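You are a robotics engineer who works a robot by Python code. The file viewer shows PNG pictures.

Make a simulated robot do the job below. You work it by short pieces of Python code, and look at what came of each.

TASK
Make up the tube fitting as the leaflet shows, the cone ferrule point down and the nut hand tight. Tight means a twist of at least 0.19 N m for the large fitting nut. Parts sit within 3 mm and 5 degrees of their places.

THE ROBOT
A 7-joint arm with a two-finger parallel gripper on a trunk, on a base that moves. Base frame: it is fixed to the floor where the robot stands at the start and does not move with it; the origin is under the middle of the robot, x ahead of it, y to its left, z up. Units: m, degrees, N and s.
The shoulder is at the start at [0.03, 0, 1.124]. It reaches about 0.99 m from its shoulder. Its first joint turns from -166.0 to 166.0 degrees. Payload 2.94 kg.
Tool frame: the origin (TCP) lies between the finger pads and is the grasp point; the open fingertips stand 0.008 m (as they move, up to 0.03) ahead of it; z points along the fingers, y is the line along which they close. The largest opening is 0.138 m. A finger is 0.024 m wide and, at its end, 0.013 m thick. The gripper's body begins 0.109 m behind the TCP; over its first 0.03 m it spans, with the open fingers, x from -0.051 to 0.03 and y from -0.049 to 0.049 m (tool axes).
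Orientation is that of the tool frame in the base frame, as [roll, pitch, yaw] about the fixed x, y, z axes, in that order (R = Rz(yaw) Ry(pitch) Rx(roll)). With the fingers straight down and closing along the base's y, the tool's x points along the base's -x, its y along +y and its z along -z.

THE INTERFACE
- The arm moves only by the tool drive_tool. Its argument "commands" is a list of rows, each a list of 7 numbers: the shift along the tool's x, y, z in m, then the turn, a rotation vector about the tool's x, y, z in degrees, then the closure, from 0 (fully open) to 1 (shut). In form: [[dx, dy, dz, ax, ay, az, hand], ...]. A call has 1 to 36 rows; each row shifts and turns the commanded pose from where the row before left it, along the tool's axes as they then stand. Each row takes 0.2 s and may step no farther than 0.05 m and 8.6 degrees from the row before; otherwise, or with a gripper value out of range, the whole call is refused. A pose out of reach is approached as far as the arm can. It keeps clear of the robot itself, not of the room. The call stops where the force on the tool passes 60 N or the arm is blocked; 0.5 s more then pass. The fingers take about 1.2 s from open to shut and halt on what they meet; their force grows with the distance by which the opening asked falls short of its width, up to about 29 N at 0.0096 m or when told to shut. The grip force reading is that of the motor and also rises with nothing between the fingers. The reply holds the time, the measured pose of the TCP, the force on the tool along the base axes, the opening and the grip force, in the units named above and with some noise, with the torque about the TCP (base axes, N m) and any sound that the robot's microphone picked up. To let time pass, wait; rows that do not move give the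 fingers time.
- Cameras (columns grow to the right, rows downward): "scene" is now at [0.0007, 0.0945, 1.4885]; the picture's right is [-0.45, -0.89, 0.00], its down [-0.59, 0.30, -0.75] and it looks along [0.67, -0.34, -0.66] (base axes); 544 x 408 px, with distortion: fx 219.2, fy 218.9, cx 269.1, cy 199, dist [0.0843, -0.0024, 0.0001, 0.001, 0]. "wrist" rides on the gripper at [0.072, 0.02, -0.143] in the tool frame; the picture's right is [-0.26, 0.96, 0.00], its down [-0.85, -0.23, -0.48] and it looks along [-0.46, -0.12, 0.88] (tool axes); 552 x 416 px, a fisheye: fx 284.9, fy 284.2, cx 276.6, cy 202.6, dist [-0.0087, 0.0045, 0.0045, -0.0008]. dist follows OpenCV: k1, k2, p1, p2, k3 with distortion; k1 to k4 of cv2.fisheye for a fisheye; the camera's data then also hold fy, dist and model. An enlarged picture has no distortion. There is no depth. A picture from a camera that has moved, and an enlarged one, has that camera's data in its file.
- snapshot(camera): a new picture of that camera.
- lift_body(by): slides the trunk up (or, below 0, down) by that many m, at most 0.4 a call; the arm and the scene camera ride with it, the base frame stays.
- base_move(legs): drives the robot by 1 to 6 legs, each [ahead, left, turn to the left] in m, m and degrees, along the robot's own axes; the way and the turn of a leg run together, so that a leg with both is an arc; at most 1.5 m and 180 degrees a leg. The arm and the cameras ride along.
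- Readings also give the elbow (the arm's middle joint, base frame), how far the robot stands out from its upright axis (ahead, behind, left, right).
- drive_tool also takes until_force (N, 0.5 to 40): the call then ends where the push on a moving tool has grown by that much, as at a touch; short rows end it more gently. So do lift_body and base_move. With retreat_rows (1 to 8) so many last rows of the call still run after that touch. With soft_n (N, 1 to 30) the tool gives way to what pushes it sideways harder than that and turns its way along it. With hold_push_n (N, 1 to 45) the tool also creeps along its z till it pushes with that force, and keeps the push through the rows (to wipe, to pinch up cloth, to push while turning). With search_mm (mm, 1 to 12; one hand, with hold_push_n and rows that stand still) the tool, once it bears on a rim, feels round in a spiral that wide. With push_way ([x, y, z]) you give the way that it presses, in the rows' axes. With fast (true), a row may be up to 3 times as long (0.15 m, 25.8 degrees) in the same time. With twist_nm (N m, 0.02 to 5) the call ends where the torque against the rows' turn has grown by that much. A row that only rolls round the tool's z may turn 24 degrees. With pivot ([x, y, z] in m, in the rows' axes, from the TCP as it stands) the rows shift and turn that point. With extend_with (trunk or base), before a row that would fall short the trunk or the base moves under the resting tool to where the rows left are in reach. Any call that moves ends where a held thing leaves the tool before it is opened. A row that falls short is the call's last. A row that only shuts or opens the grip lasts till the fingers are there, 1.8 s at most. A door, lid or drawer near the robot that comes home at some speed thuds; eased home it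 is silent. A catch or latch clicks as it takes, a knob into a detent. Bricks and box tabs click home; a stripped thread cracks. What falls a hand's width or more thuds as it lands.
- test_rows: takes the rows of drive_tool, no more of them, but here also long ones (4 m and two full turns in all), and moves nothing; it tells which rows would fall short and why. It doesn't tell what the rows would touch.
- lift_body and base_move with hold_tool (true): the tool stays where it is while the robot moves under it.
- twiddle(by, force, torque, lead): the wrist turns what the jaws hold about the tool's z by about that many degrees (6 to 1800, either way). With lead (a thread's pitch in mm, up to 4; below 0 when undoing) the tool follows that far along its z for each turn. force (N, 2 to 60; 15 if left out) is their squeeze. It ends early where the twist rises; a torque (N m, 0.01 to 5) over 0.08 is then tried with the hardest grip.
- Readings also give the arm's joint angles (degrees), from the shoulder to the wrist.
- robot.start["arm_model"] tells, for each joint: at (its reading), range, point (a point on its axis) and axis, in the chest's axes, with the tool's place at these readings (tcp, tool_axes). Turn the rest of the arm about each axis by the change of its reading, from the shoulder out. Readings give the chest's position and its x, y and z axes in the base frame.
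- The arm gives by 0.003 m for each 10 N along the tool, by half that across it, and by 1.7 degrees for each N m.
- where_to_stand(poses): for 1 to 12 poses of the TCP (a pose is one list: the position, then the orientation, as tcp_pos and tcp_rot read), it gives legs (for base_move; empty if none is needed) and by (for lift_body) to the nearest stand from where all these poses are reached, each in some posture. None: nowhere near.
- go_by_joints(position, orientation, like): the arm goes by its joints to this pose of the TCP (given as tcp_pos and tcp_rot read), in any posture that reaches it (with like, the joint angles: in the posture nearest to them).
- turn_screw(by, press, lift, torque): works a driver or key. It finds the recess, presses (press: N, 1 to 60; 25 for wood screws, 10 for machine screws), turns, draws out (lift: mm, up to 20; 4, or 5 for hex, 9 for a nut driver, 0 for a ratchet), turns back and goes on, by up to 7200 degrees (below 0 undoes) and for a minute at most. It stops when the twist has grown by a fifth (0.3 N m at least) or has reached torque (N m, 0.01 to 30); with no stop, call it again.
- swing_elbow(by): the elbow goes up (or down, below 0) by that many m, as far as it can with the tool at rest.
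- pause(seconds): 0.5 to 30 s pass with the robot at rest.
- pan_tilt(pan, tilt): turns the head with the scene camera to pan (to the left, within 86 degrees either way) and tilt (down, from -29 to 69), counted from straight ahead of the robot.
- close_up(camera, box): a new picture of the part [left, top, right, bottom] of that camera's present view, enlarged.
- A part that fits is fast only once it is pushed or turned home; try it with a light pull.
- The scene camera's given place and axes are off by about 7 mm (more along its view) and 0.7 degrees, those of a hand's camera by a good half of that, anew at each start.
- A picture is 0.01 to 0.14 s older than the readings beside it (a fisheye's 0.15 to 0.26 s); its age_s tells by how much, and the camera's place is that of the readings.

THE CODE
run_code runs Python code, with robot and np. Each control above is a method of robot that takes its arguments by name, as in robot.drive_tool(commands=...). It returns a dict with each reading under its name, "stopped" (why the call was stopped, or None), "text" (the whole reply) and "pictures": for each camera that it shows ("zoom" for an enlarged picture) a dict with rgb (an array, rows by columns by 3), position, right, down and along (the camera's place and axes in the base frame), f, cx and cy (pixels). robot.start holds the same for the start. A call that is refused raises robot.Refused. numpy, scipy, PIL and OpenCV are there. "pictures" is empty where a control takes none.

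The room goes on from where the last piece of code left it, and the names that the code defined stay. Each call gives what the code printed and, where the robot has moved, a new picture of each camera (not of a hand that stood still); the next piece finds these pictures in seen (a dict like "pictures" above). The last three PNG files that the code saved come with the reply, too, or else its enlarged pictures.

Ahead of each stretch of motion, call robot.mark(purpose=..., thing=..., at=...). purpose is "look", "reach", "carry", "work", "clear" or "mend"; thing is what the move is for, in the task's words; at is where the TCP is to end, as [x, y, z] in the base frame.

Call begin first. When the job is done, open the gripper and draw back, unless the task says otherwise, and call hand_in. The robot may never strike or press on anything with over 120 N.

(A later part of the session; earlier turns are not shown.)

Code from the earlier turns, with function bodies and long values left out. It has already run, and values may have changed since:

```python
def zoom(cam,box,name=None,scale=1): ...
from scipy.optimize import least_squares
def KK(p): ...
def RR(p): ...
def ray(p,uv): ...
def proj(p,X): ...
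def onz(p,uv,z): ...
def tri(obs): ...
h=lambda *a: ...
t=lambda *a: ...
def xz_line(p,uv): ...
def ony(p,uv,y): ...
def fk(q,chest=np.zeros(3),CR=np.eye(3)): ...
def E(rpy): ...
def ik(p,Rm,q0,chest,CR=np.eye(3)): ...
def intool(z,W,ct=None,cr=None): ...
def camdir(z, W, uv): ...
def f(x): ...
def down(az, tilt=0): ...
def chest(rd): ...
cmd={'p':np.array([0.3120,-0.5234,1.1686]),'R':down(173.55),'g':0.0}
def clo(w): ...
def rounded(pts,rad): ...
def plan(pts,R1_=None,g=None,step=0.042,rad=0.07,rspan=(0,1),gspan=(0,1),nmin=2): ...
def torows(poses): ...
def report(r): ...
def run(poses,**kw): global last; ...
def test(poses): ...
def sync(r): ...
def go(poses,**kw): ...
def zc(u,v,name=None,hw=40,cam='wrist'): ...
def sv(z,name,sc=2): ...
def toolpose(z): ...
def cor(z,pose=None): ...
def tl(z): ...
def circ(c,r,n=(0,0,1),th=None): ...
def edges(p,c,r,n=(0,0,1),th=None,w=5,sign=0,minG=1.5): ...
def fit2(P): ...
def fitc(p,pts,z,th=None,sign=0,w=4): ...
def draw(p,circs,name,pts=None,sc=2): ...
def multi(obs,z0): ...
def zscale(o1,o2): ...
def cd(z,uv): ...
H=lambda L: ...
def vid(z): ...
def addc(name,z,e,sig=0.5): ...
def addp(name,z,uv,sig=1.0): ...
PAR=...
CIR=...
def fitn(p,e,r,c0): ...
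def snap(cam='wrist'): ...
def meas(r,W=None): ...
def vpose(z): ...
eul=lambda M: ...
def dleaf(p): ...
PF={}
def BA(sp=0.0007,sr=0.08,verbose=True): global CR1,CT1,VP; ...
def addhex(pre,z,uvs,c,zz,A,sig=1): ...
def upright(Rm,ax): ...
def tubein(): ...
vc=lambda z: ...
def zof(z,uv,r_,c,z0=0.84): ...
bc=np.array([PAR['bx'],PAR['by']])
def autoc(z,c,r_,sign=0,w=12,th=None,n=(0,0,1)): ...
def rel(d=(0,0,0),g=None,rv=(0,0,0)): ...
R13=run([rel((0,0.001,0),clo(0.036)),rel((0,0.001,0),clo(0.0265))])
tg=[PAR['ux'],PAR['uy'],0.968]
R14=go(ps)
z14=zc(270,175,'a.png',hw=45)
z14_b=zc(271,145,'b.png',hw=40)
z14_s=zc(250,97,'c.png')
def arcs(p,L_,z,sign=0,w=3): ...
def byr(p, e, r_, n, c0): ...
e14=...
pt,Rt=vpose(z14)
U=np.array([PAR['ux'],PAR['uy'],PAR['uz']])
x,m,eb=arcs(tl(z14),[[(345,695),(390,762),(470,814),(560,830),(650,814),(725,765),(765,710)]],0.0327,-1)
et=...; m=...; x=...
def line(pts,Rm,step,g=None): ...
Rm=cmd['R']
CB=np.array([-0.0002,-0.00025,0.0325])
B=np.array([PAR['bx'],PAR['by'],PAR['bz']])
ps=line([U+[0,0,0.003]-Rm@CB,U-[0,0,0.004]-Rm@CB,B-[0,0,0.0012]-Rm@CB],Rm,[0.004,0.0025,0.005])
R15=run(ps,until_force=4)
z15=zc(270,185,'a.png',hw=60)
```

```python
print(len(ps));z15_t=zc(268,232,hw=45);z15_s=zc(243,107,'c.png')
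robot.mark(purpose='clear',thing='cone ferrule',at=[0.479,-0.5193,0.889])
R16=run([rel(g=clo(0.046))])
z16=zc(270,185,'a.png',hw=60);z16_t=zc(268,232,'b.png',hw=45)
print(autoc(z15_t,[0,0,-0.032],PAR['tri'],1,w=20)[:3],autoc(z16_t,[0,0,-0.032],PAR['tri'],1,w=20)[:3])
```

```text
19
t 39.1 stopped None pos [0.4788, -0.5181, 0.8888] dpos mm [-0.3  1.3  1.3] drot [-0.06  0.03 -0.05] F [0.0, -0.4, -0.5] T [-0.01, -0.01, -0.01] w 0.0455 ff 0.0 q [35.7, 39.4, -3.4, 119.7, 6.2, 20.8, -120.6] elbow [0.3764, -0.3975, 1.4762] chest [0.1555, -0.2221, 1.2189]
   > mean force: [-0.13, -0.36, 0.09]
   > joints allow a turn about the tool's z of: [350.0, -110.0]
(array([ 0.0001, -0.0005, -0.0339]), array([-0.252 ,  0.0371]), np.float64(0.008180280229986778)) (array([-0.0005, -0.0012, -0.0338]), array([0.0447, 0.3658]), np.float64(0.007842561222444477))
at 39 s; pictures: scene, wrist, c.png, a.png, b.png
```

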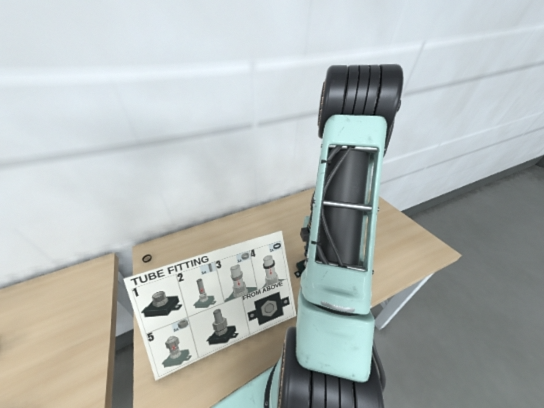

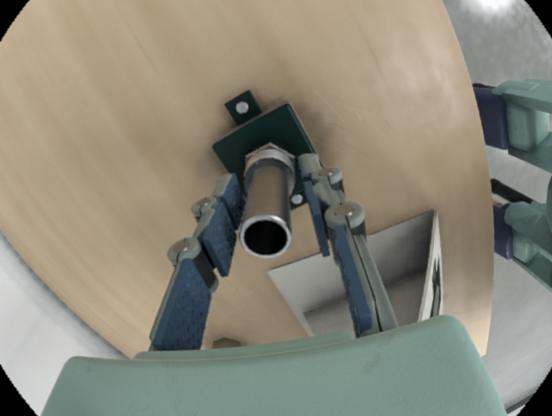

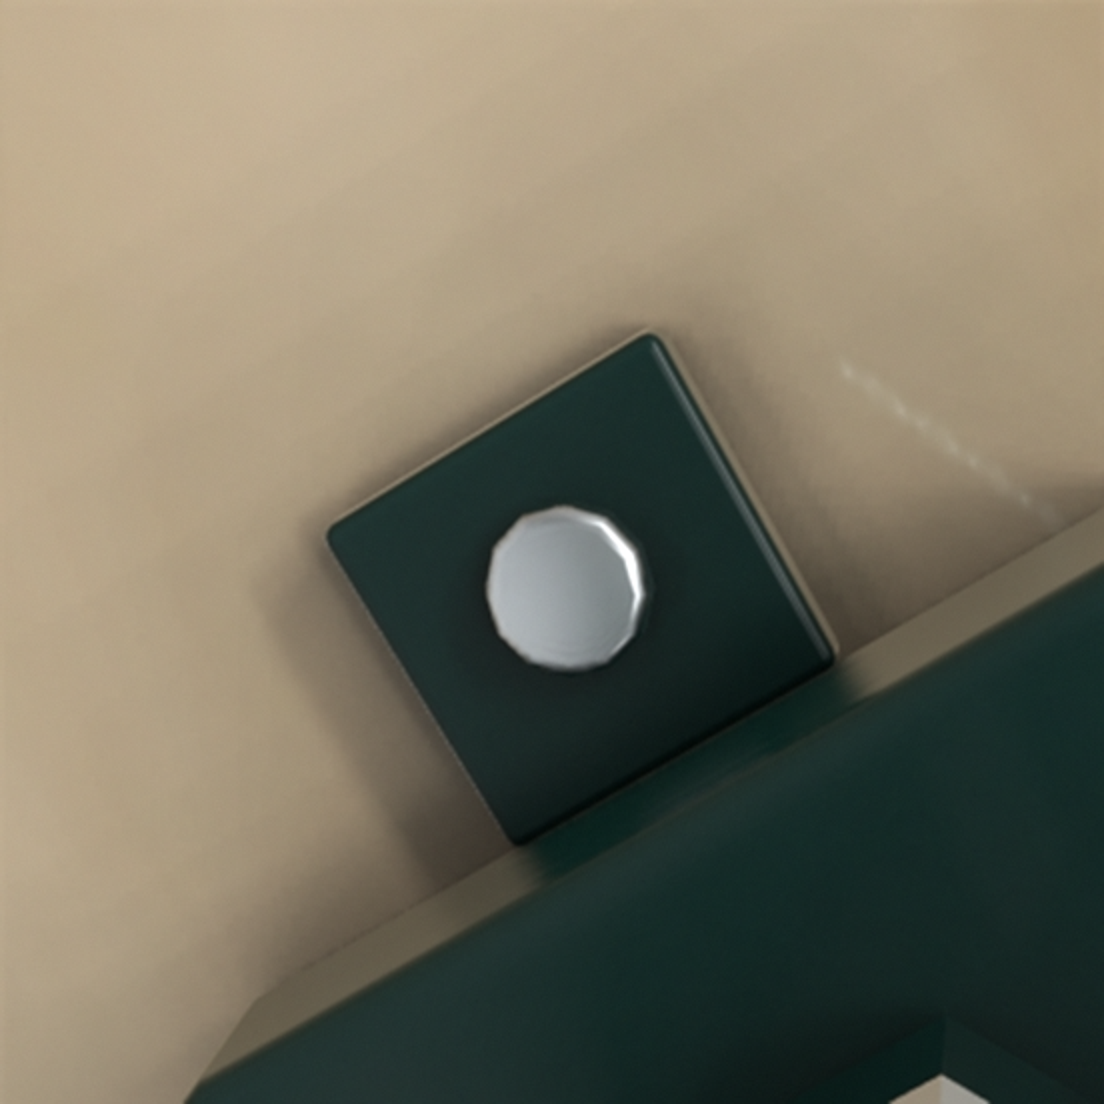

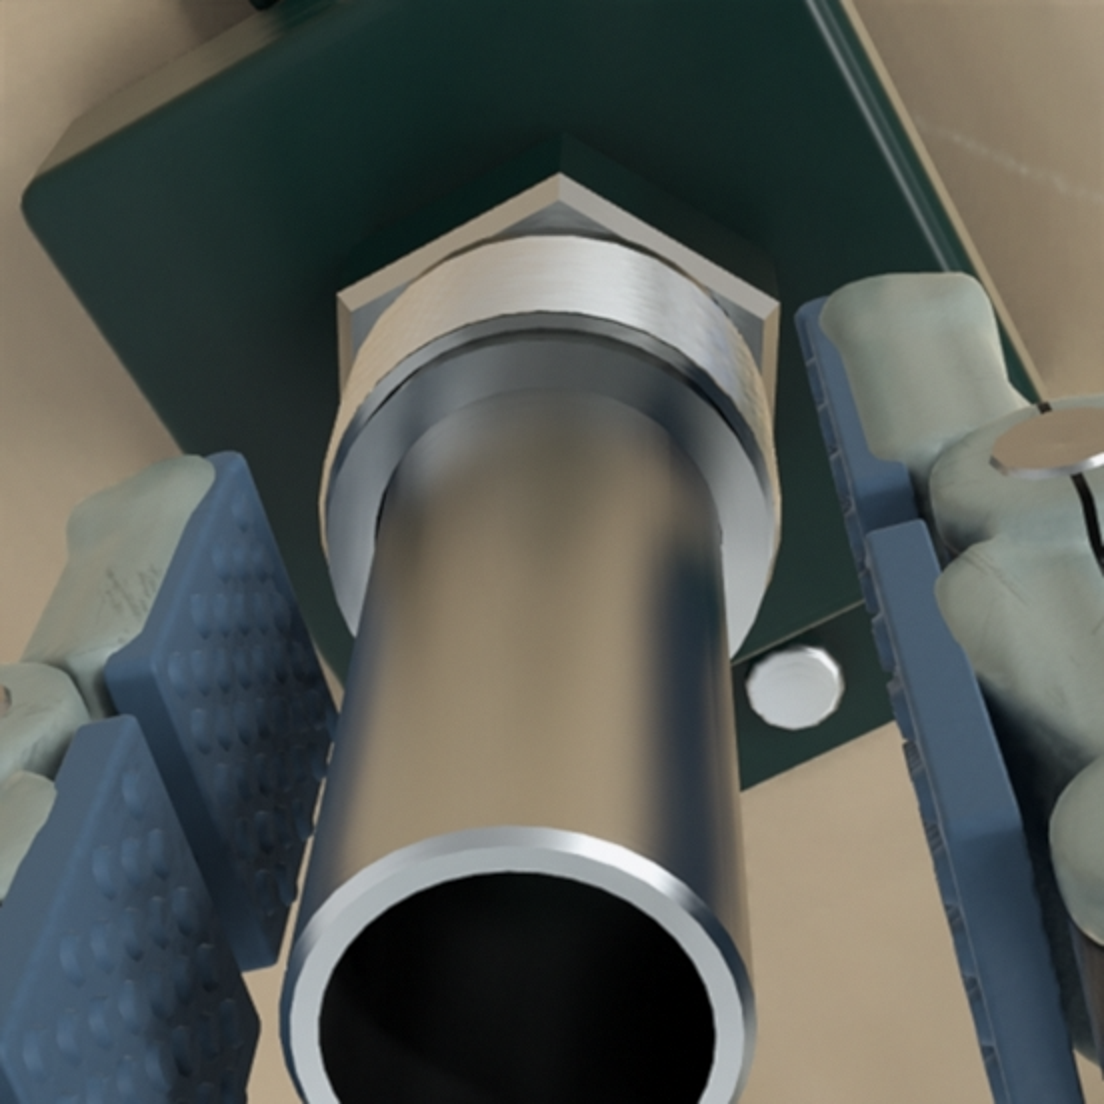

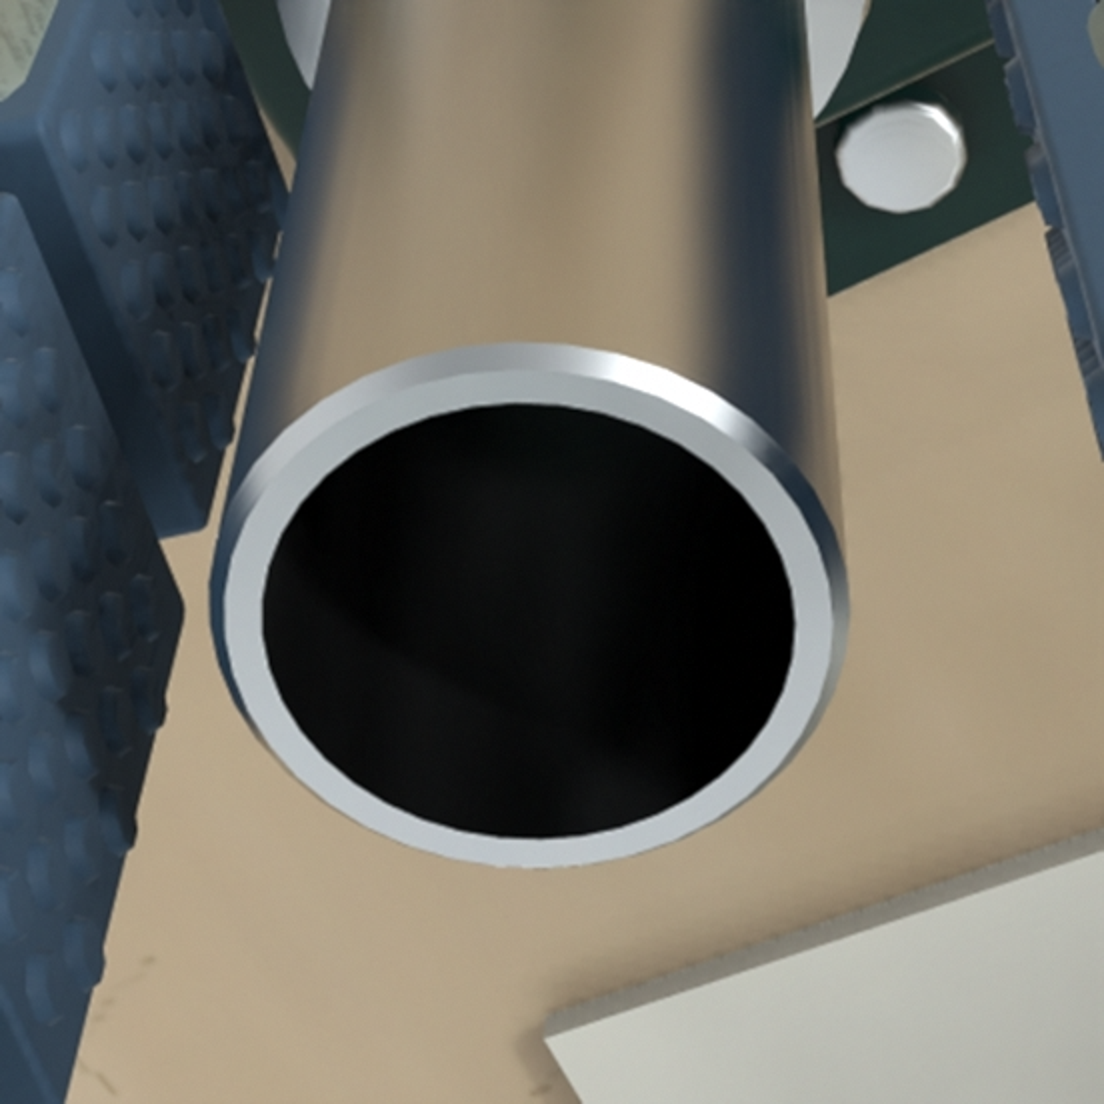

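```python
addhex('hex',z16,[(560,173),(337,294),(780,304)],bc,0.835,PAR['hA']);addp('scrL',z16_t,h(902,161));addp('plate',z16_t,h(543,1038),1.5)
addhex('hex',z15,[(562,172),(339,293)],bc,0.835,PAR['hA']);addp('scrR',z15_s,h(567,590))
c,_,_,e=autoc(z16_t,[0,0,-0.032],PAR['tri'],1,w=20);PAR.update(vx=PAR['ux'],vy=PAR['uy']);CIR['tube3']=lambda P:(P['vx'],P['vy'],P['uz'],P['tri']);addc('tube3',z16_t,e,.75)
BA(verbose=False);print(vpose(z16)[0],{k:round(float(PAR[k]),5) for k in('vx','vy','uz','bx','by','bz','oz','tab','cz','rz','rx','ry')})
bc=np.array([PAR['bx'],PAR['by']])
print('ferrule top',byr(vc(z16),H([(328,530),(345,460),(400,398),(470,355),(550,340),(630,352),(700,395),(750,460),(773,540),(760,615),(345,615)]),PAR['cro'],[0,0,1],[*bc,0.86]),zof(z16,h(550,340),PAR['cro'],bc,0.86))
cmd['p'],cmd['R']=vpose(z16)
RG=down(198,10);RP=np.array([PAR['rx'],PAR['ry'],PAR['rz']]);RT=np.array([0.003,0,0.025])
tg=RP-RG@RT+[0,0,0.02]
p0=cmd['p']
ps=plan([[p0[0],p0[1],0.965],[p0[0],p0[1]-0.003,1.0],[0.64,-0.545,1.0],[0.75,-0.30,0.97],[tg[0]-0.005,tg[1]-0.005,0.91],tg],RG,rad=0.10,rspan=(0.2,0.9))
print(len(ps),np.array([dleaf(p[0]) for p in ps]).round(3));print(np.array([p[0] for p in ps[:5]]),tg)
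qq,e_=ik(tg-[0,0,0.02],RG,np.array(R13['joint angles']),*chest(R16));print(qq,e_,fk(qq,*chest(R16))[2][[3,5]])
robot.mark(purpose='reach',thing='black back ferrule ring',at=[round(float(v),4) for v in tg])
R17=go(ps)
z17=zc(270,175,'a.png',hw=45);zs17=zoom('scene',[275,235,345,290],'b.png',2)
print(toolpose(z17)[0],eul(meas(R17)[1]))
```

```text
hex 4 -126 0.021; hex 5 -67 0.021; hex 3 175 0.0207; 
hex 4 -126 0.0211; hex 5 -67 0.0211; 
[ 0.478  -0.5197  0.8883] {'vx': 0.47926, 'vy': -0.51948, 'uz': 0.92193, 'bx': 0.47938, 'by': -0.51946, 'bz': 0.85652, 'oz': 0.84838, 'tab': 0.79667, 'cz': 0.80807, 'rz': 0.80418, 'rx': 0.86451, 'ry': -0.00822}
ferrule top [ 0.4792 -0.5194  0.8612] 0.860907086768428
24 [0.118 0.118 0.119 0.12  0.121 0.134 0.151 0.161 0.165 0.169 0.177 0.186 0.194 0.201 0.209 0.215 0.221 0.227 0.234 0.24  0.246 0.253 0.256 0.257]
[[ 0.478  -0.5197  0.8964]
 [ 0.478  -0.5197  0.9207]
 [ 0.478  -0.5199  0.9613]
 [ 0.4864 -0.5237  0.9984]
 [ 0.5264 -0.5294  1.    ]] [ 0.8632 -0.0086  0.8493]
[-29.7626  77.1539 -13.732   48.4589  17.9504  45.9354  -8.1583] 0.0032485226079268267 [[ 0.5176 -0.091   1.2665]
 [ 0.8183 -0.0232  1.0972]]
t 44.3 stopped None pos [0.8655, -0.0095, 0.8526] dpos mm [ 2.3 -0.9  3.3] drot [ 0.09  0.03 -0.18] F [-1.1, -0.2, -0.7] T [-0.01, 0.0, 0.02] w 0.046 ff 0.0 q [-30.1, 74.6, -14.5, 49.7, 18.4, 47.4, -8.1] elbow [0.516, -0.0904, 1.2815] chest [0.1562, -0.2224, 1.219]
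   > joints allow a turn about the tool's z of: [190.0, -190.0]
[ 0.8648 -0.0098  0.8507] [ 179.94   10.02 -162.31]
at 44 s; pictures: scene, wrist, a.png, b.png
```

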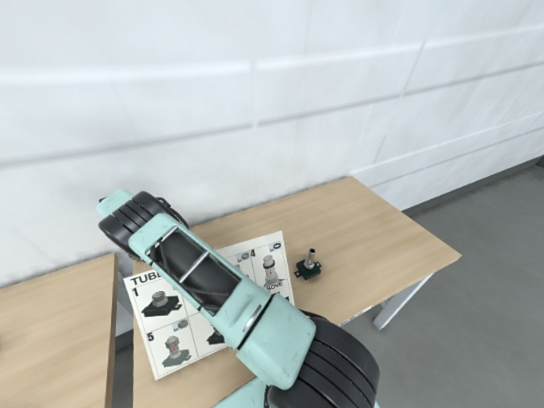

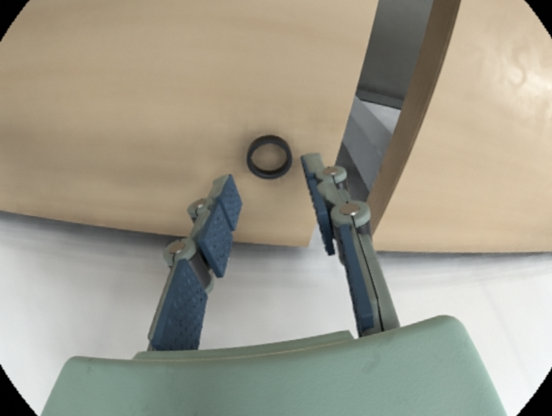

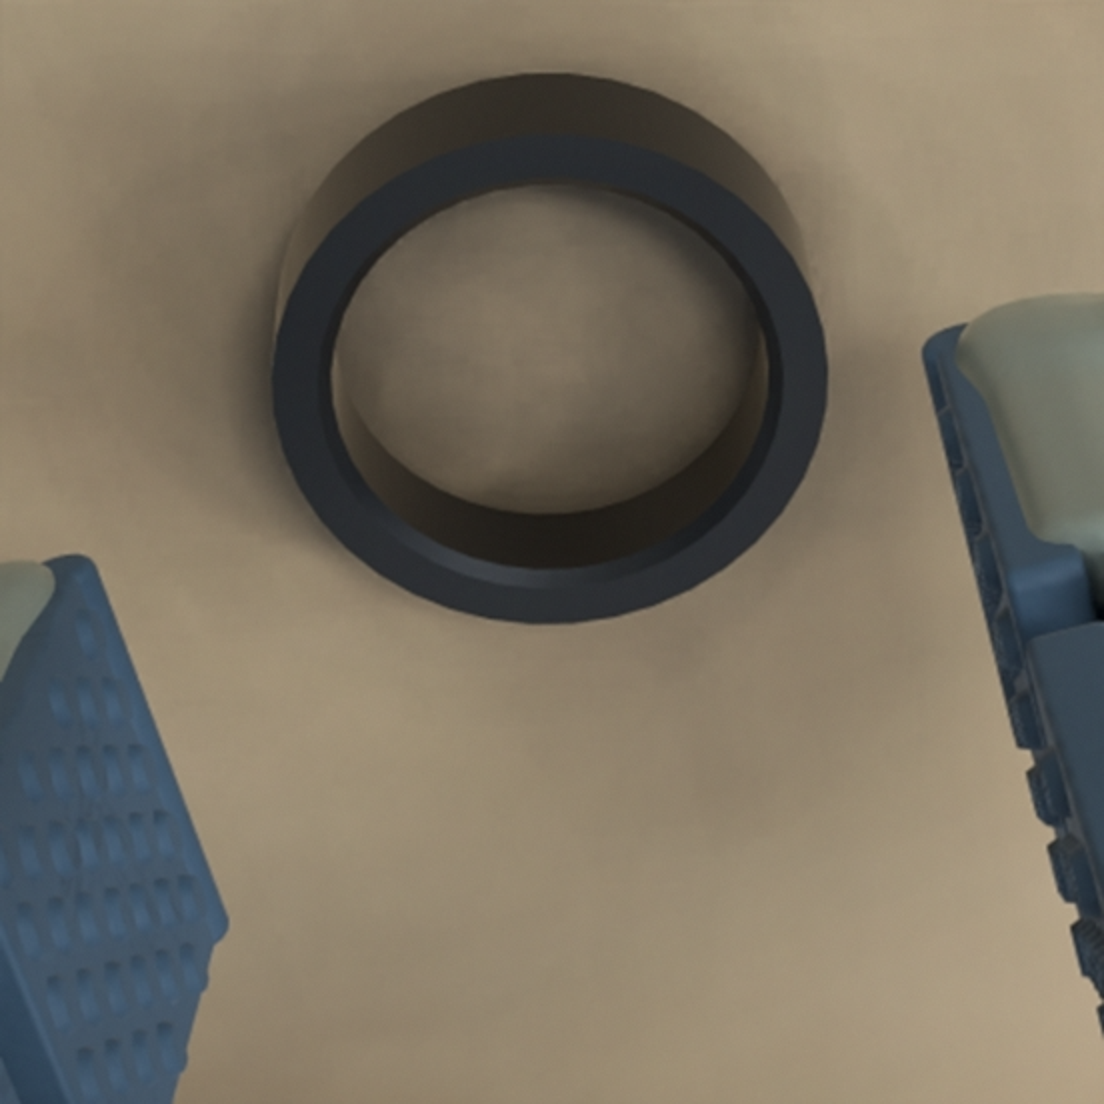

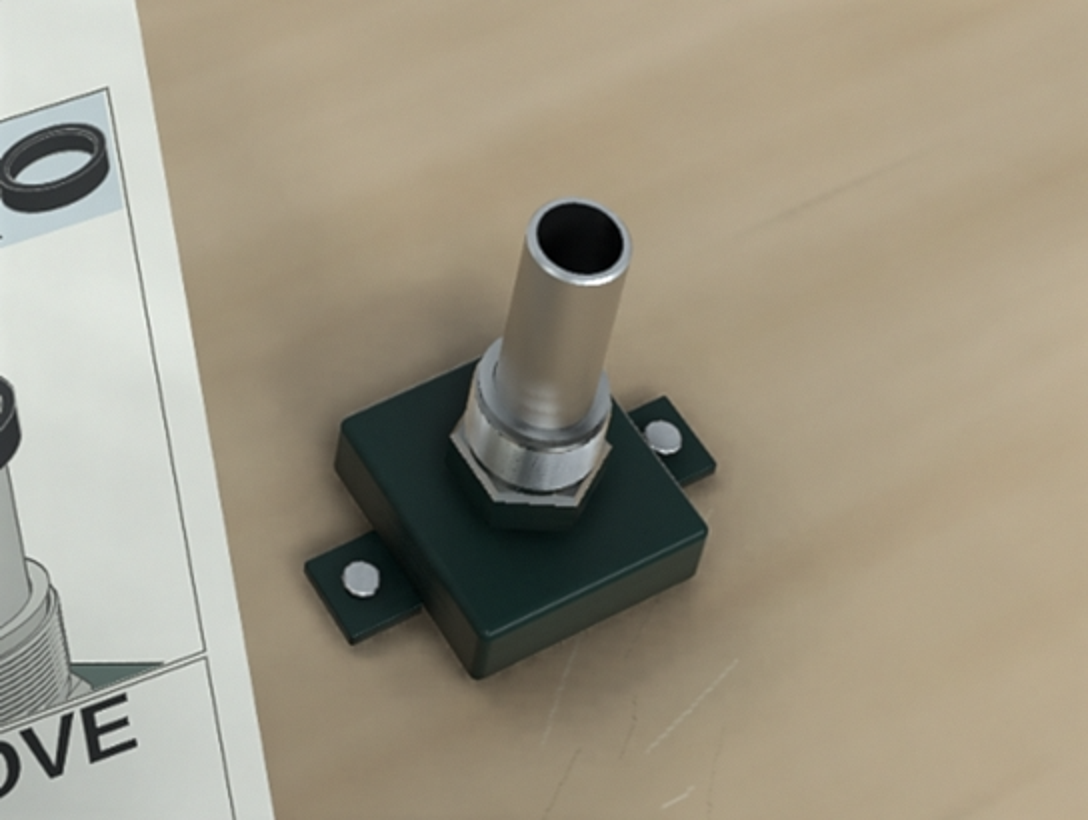

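```python
x,m,e17=arcs(cor(z17),[[(277,335),(272,385),(295,480),(360,560),(450,608),(550,623),(660,604),(750,548),(810,465),(828,385),(822,320)]],0.804,1);print(x,m)
x2,m,e17b=arcs(cor(z17),[[(340,225),(400,176),(470,147),(550,137),(640,149),(710,182),(765,228)]],0.804,0,w=2);print(x2,m,len(e17b))
x3,m,e17c=arcs(cor(z17),[[(350,152),(410,109),(480,81),(550,73),(630,84),(700,115),(750,156)]],0.7967,1);print(x3,m)
addc('ring_o',z17,e17,1);addc('ring_o',z17,e17b,1.5);addc('ring_b',z17,e17c,1.5)
BA(verbose=False);print(vpose(z17)[0],{k:round(float(PAR[k]),5) for k in('tab','rz','rx','ry','rro')})
cmd['p'],cmd['R']=vpose(z17);RP=np.array([PAR['rx'],PAR['ry'],PAR['rz']]);RT=np.array([0.002,-0.0002,0.0243]);RG=down(197.7,10)
tg=RP-RG@RT
robot.mark(purpose='reach',thing='black back ferrule ring',at=[round(float(v),4) for v in tg])
R18=go(plan([tg],RG,clo(0.039),step=0.008))
z18=zc(270,180,'a.png',hw=45);nT=RG.T@[0,0,-1.]
c=autoc(z18,RT,PAR['rro'],1,w=20,th=np.radians(np.arange(115,280,3)),n=nT);print(c[:3],byr(tl(z18),c[3],PAR['rro'],nT,RT),eul(meas(R18)[1]))
```

```text
[ 0.864  -0.0085  0.0161] 0.014694607915635358
[-314.1121    1.3373  314.9664] 2.1353508627726114 33
code20:29: RuntimeWarning: Mean of empty slice.
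  c0=P[:,:2].mean(0);s=least_squares(lambda x:(np.linalg.norm(P[:,:2]-x[:2],axis=1)-x[2])*1000,np.r_[c0,0.015],loss='cauchy',f_scale=0.08,x_scale=1e-3)
numpy/_core/_methods.py:136: RuntimeWarning: invalid value encountered in divide
  ret = um.true_divide(
Traceback (most recent call last):
  File "code45", line 4, in <module>
    x3,m,e17c=arcs(cor(z17),[[(350,152),(410,109),(480,81),(550,73),(630,84),(700,115),(750,156)]],0.7967,1);print(x3,m)
              ~~~~^^^^^^^^^^^^^^^^^^^^^^^^^^^^^^^^^^^^^^^^^^^^^^^^^^^^^^^^^^^^^^^^^^^^^^^^^^^^^^^^^^^^^^^^^^
  File "code41", line 8, in arcs
    e=edges(p,[x[0],x[1],z],x[2],th=ths,w=ww,sign=sign);x,m=fit2(onz(p,e,z))
                                                            ~~~~^^^^^^^^^^^^
  File "code20", line 29, in fit2
    c0=P[:,:2].mean(0);s=least_squares(lambda x:(np.linalg.norm(P[:,:2]-x[:2],axis=1)-x[2])*1000,np.r_[c0,0.015],loss='cauchy',f_scale=0.08,x_scale=1e-3)
                         ~~~~~~~~~~~~~^^^^^^^^^^^^^^^^^^^^^^^^^^^^^^^^^^^^^^^^^^^^^^^^^^^^^^^^^^^^^^^^^^^^^^^^^^^^^^^^^^^^^^^^^^^^^^^^^^^^^^^^^^^^^^^^^^^
ValueError: Initial guess is outside of provided bounds
at 44 s; pictures: none, as the robot has not moved
```

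```python
def fit2(P):
    c0=P[:,:2].mean(0);Q=P[:,:2]-c0;a=np.linalg.lstsq(np.c_[2*Q,np.ones(len(Q))],(Q**2).sum(1),rcond=None)[0]
    s=least_squares(lambda x:(np.linalg.norm(P[:,:2]-x[:2],axis=1)-x[2])*1000,np.r_[c0+a[:2],np.sqrt(a[2]+a[:2]@a[:2])],loss='cauchy',f_scale=0.08,x_scale=1e-3)
    return s.x,np.median(np.abs(s.fun))
x2,m,e17b=arcs(cor(z17),[[(340,225),(400,176),(470,147),(550,137),(640,149),(710,182),(765,228)]],0.804,0,w=2);print(x2,m,len(e17b))
x3,m,e17c=arcs(cor(z17),[[(350,152),(410,109),(480,81),(550,73),(630,84),(700,115),(750,156)]],0.7967,1);print(x3,m)
assert abs(x2[2]-.0162)<.001 and abs(x3[2]-.0162)<.001
addc('ring_o',z17,e17,1);addc('ring_o',z17,e17b,1.5);addc('ring_b',z17,e17c,1.5)
BA(verbose=False);print(vpose(z17)[0],{k:round(float(PAR[k]),5) for k in('tab','rz','rx','ry','rro')})
cmd['p'],cmd['R']=vpose(z17);RP=np.array([PAR['rx'],PAR['ry'],PAR['rz']]);RT=np.array([0.002,-0.0002,0.0243]);RG=down(197.7,10)
tg=RP-RG@RT;print(tg);assert np.linalg.norm(tg-[0.864,-0.008,0.8285])<0.003
robot.mark(purpose='reach',thing='black back ferrule ring',at=[round(float(v),4) for v in tg])
R18=go(plan([tg],RG,clo(0.039),step=0.008))
z18=zc(270,180,'a.png',hw=45);nT=RG.T@[0,0,-1.];print(eul(meas(R18)[1]))
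```

```text
[ 0.8639 -0.0085  0.0161] 0.013295591733790413 33
[ 0.8636 -0.0085  0.016 ] 0.011292853805718386
[ 0.8649 -0.0097  0.8515] {'tab': 0.79633, 'rz': 0.8042, 'rx': 0.86433, 'ry': -0.00828, 'rro': 0.01616}
[ 0.8621 -0.0088  0.8285]
t 46.1 stopped None pos [0.8613, -0.0076, 0.8318] dpos mm [-0.8  1.2  3.3] drot [ 0.06 -0.19  0.  ] F [-0.6, -0.1, 3.6] T [-0.03, 0.08, -0.03] w 0.0378 ff 0.2 q [-30.3, 76.4, -14.1, 49.9, 18.4, 45.2, -8.0] elbow [0.5153, -0.0876, 1.2732] chest [0.1558, -0.2226, 1.219]
   > joints allow a turn about the tool's z of: [190.0, -190.0]
[-179.99   10.17 -162.28]
at 46 s; pictures: scene, wrist, a.png
```

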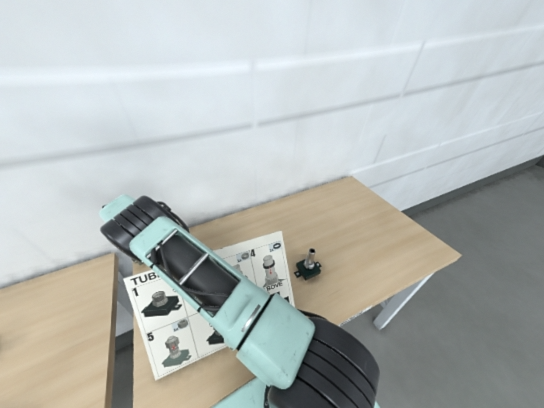

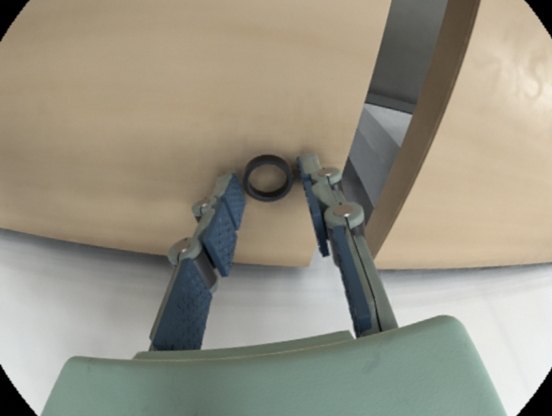

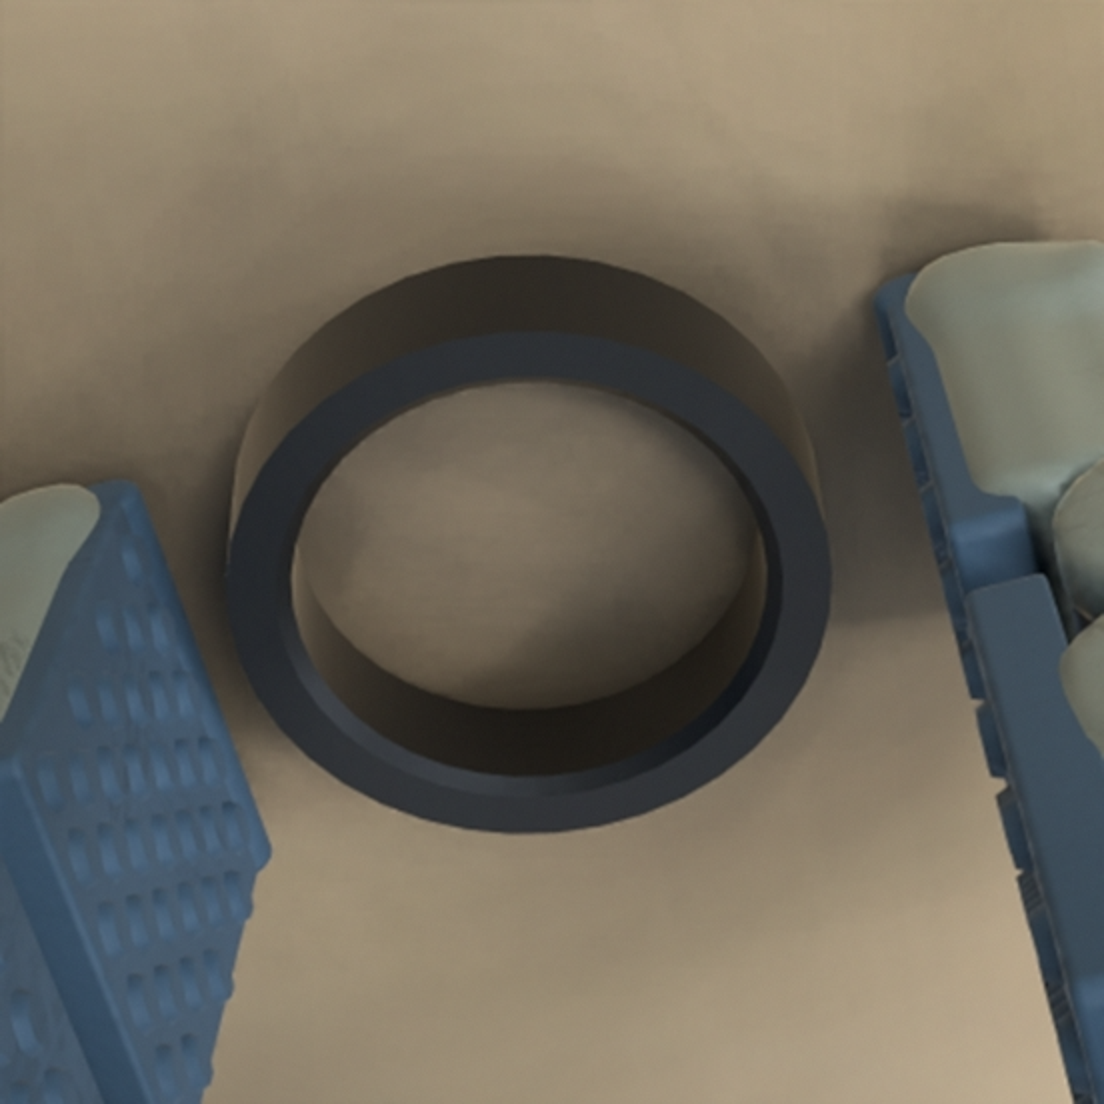

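```python
x,m,ea=arcs(cor(z18),[[(226,585),(245,672),(310,757),(410,812),(525,833),(650,811),(750,753),(812,668),(832,580)]],0.804,1);print(x,m)
x,m,eb=arcs(cor(z18),[[(290,430),(360,374),(440,342),(530,331),(630,345),(710,382),(775,440)]],0.804,0,w=2);print(x,m)
e18=np.vstack([ea,eb]);nT=meas(R18)[1].T@[0,0,-1.]
print(byr(tl(z18),e18,PAR['rro'],nT,RT),fitn(tl(z18),e18,PAR['rro'],RT),np.degrees(nT[:2]/nT[2]),toolpose(z18)[0])
```

```text
[ 0.8647 -0.0079  0.0164] 0.01256716897490677
[ 0.8648 -0.0078  0.0164] 0.01605221271601051
[ 0.0015 -0.0012  0.0253] (array([ 0.0015, -0.0012,  0.0251]), array([10.449 , -0.0692]), np.float64(0.01440263172779524)) [10.2764  0.0101] [ 0.8603 -0.0077  0.831 ]
at 46 s; pictures: none, as the robot has not moved
```

```python
robot.mark(purpose='reach',thing='black back ferrule ring',at=[0.862,-0.009,0.83])
d=np.array([0,-0.0008,0])-0.0013*nT
R19=run([rel(d,clo(0.038)),rel(d,clo(0.0255))])
z19=zc(270,180,'a.png',hw=45)
TH=np.radians(np.r_[np.arange(135,265,3),np.arange(-35,65,3)])
def ringin(z,c0,w=8):
    p=tl(z);c=np.array(c0,float)
    for ww in (w,3,2):
        e=edges(p,c,PAR['rro'],n=nT,th=TH,w=ww,sign=0,minG=1.0);c=byr(p,e,PAR['rro'],nT,c)
    return c,fitn(p,e,PAR['rro'],c),len(e)
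print(ringin(z19,[0.0015,-0.0002,0.0254]),eul(meas(R19)[1]))
```

```text
t 46.9 stopped None pos [0.861, -0.0081, 0.8315] dpos mm [-1.4  1.4  1.7] drot [ 0.03 -0.1   0.  ] F [-0.2, -1.6, 2.6] T [0.02, -0.03, 0.01] w 0.0318 ff 18.7 q [-30.2, 76.2, -14.0, 50.1, 18.4, 45.2, -8.1] elbow [0.5144, -0.0885, 1.27] chest [0.1558, -0.2224, 1.2189]
   > joints allow a turn about the tool's z of: [190.0, -190.0]
(array([ 0.0014, -0.0001,  0.025 ]), (array([ 0.0014, -0.0001,  0.0251]), array([10.232 , -0.1228]), np.float64(0.011493917566510192)), 74) [ 179.96   10.11 -162.33]
at 47 s; pictures: scene, wrist, a.png
```

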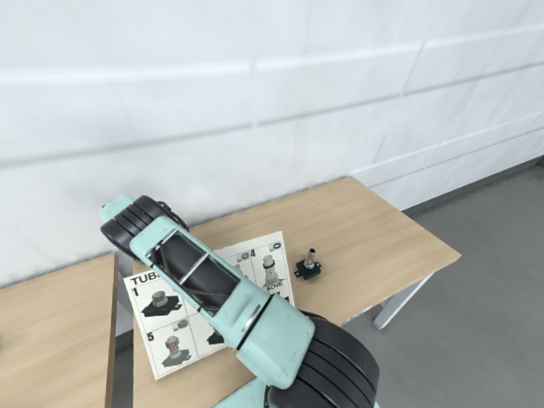

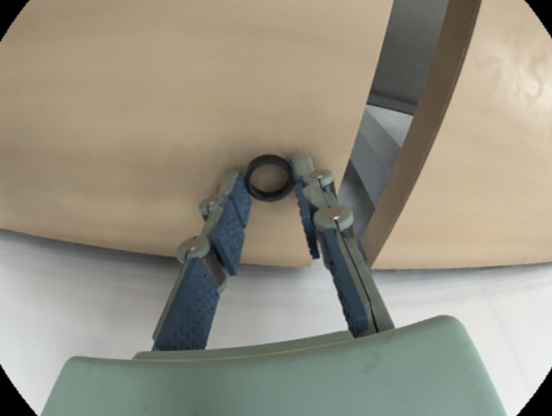

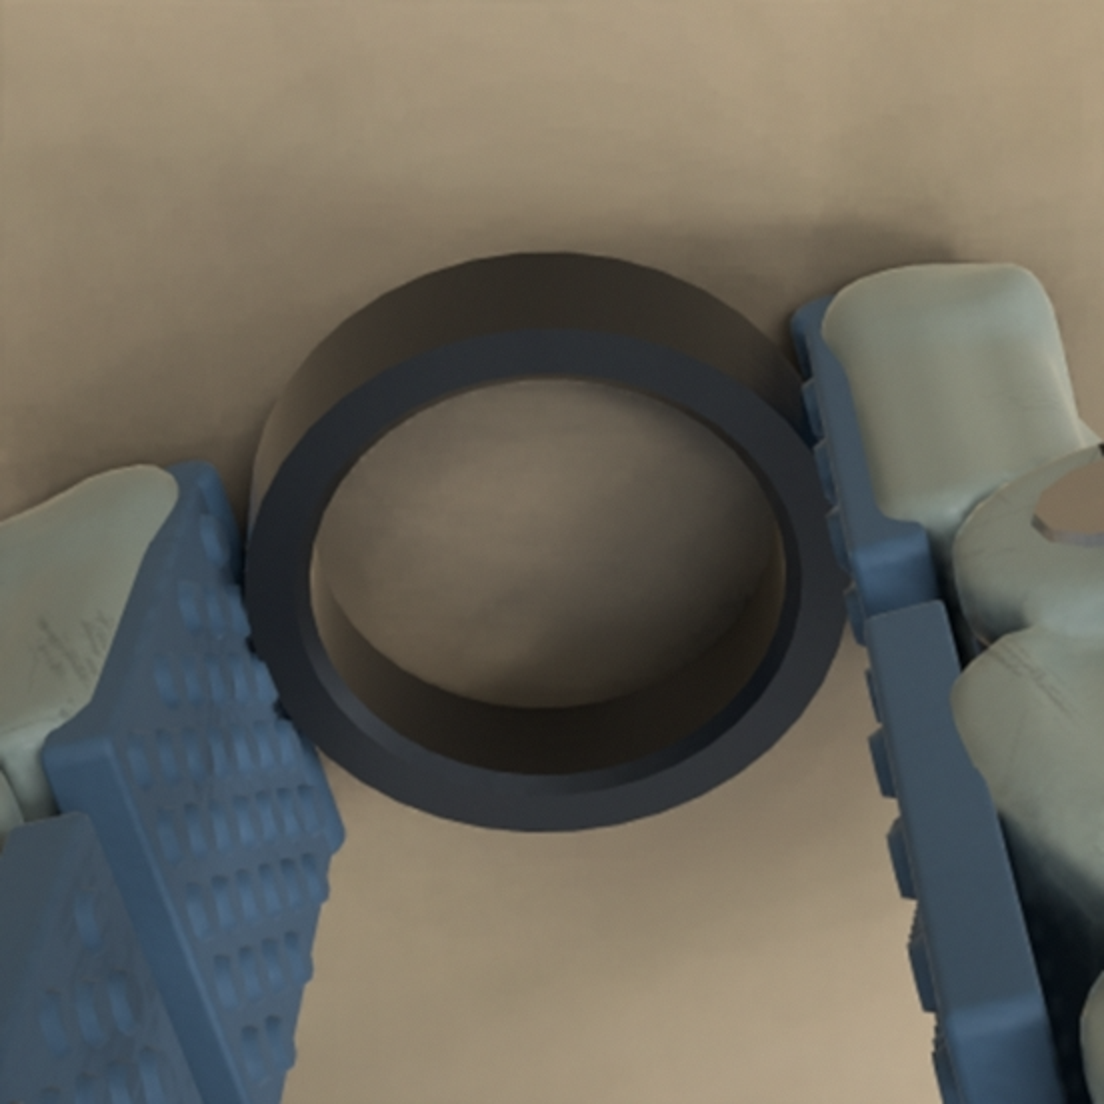

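```python
RT=np.array([0.0014,-0.0001,0.025]);cmd['R']=meas(R19)[1];cmd['p']=RP-cmd['R']@RT-[0,0,0.0005]
RG2=down(245,10.2);RB=RT+0.0077*nT;U=np.array([PAR['vx'],PAR['vy'],PAR['uz']])
tg=U+[0,0,0.013]-RG2@RB;p0=cmd['p']
ps=plan([[p0[0]-0.003,p0[1]-0.003,0.91],[0.75,-0.30,0.97],[0.64,-0.548,0.995],[tg[0],tg[1]-0.005,0.995],tg],RG2,rad=0.10,rspan=(0.1,0.85))
print(len(ps),np.array([dleaf(p[0]) for p in ps]).min(),tg);test(ps+[(tg-[0,0,0.075],RG2,cmd['g'])])
robot.mark(purpose='carry',thing='black back ferrule ring',at=[round(float(v),4) for v in tg])
R20=go(ps)
z20=zc(270,165,'a.png',hw=45);u=proj(cor(snap()),[PAR['bx'],PAR['by'],0.845]);z20_b=zc(*u,'b.png',hw=40);u=proj(cor(snap()),PF['scrR'](PAR));z20_s=zc(*u,'c.png')
print(toolpose(z20)[0],eul(meas(R20)[1]))
```

```text
22 0.12074246150218342 [ 0.4779 -0.5222  0.9673]
every row is in reach
t 51.6 stopped None pos [0.482, -0.523, 0.9692] dpos mm [ 4.1 -0.8  1.9] drot [0.17 0.14 0.04] F [-0.2, -0.7, -0.8] T [-0.03, 0.02, -0.01] w 0.0318 ff 18.2 q [46.8, 31.3, 2.7, 115.1, 12.3, 39.0, -126.0] elbow [0.3165, -0.4007, 1.5089] chest [0.1565, -0.2229, 1.2191]
   > joints allow a turn about the tool's z of: [340.0, -110.0]
[ 0.4794 -0.5232  0.9681] [ 179.78   10.27 -114.89]
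at 52 s; pictures: scene, wrist, a.png, b.png, c.png
```

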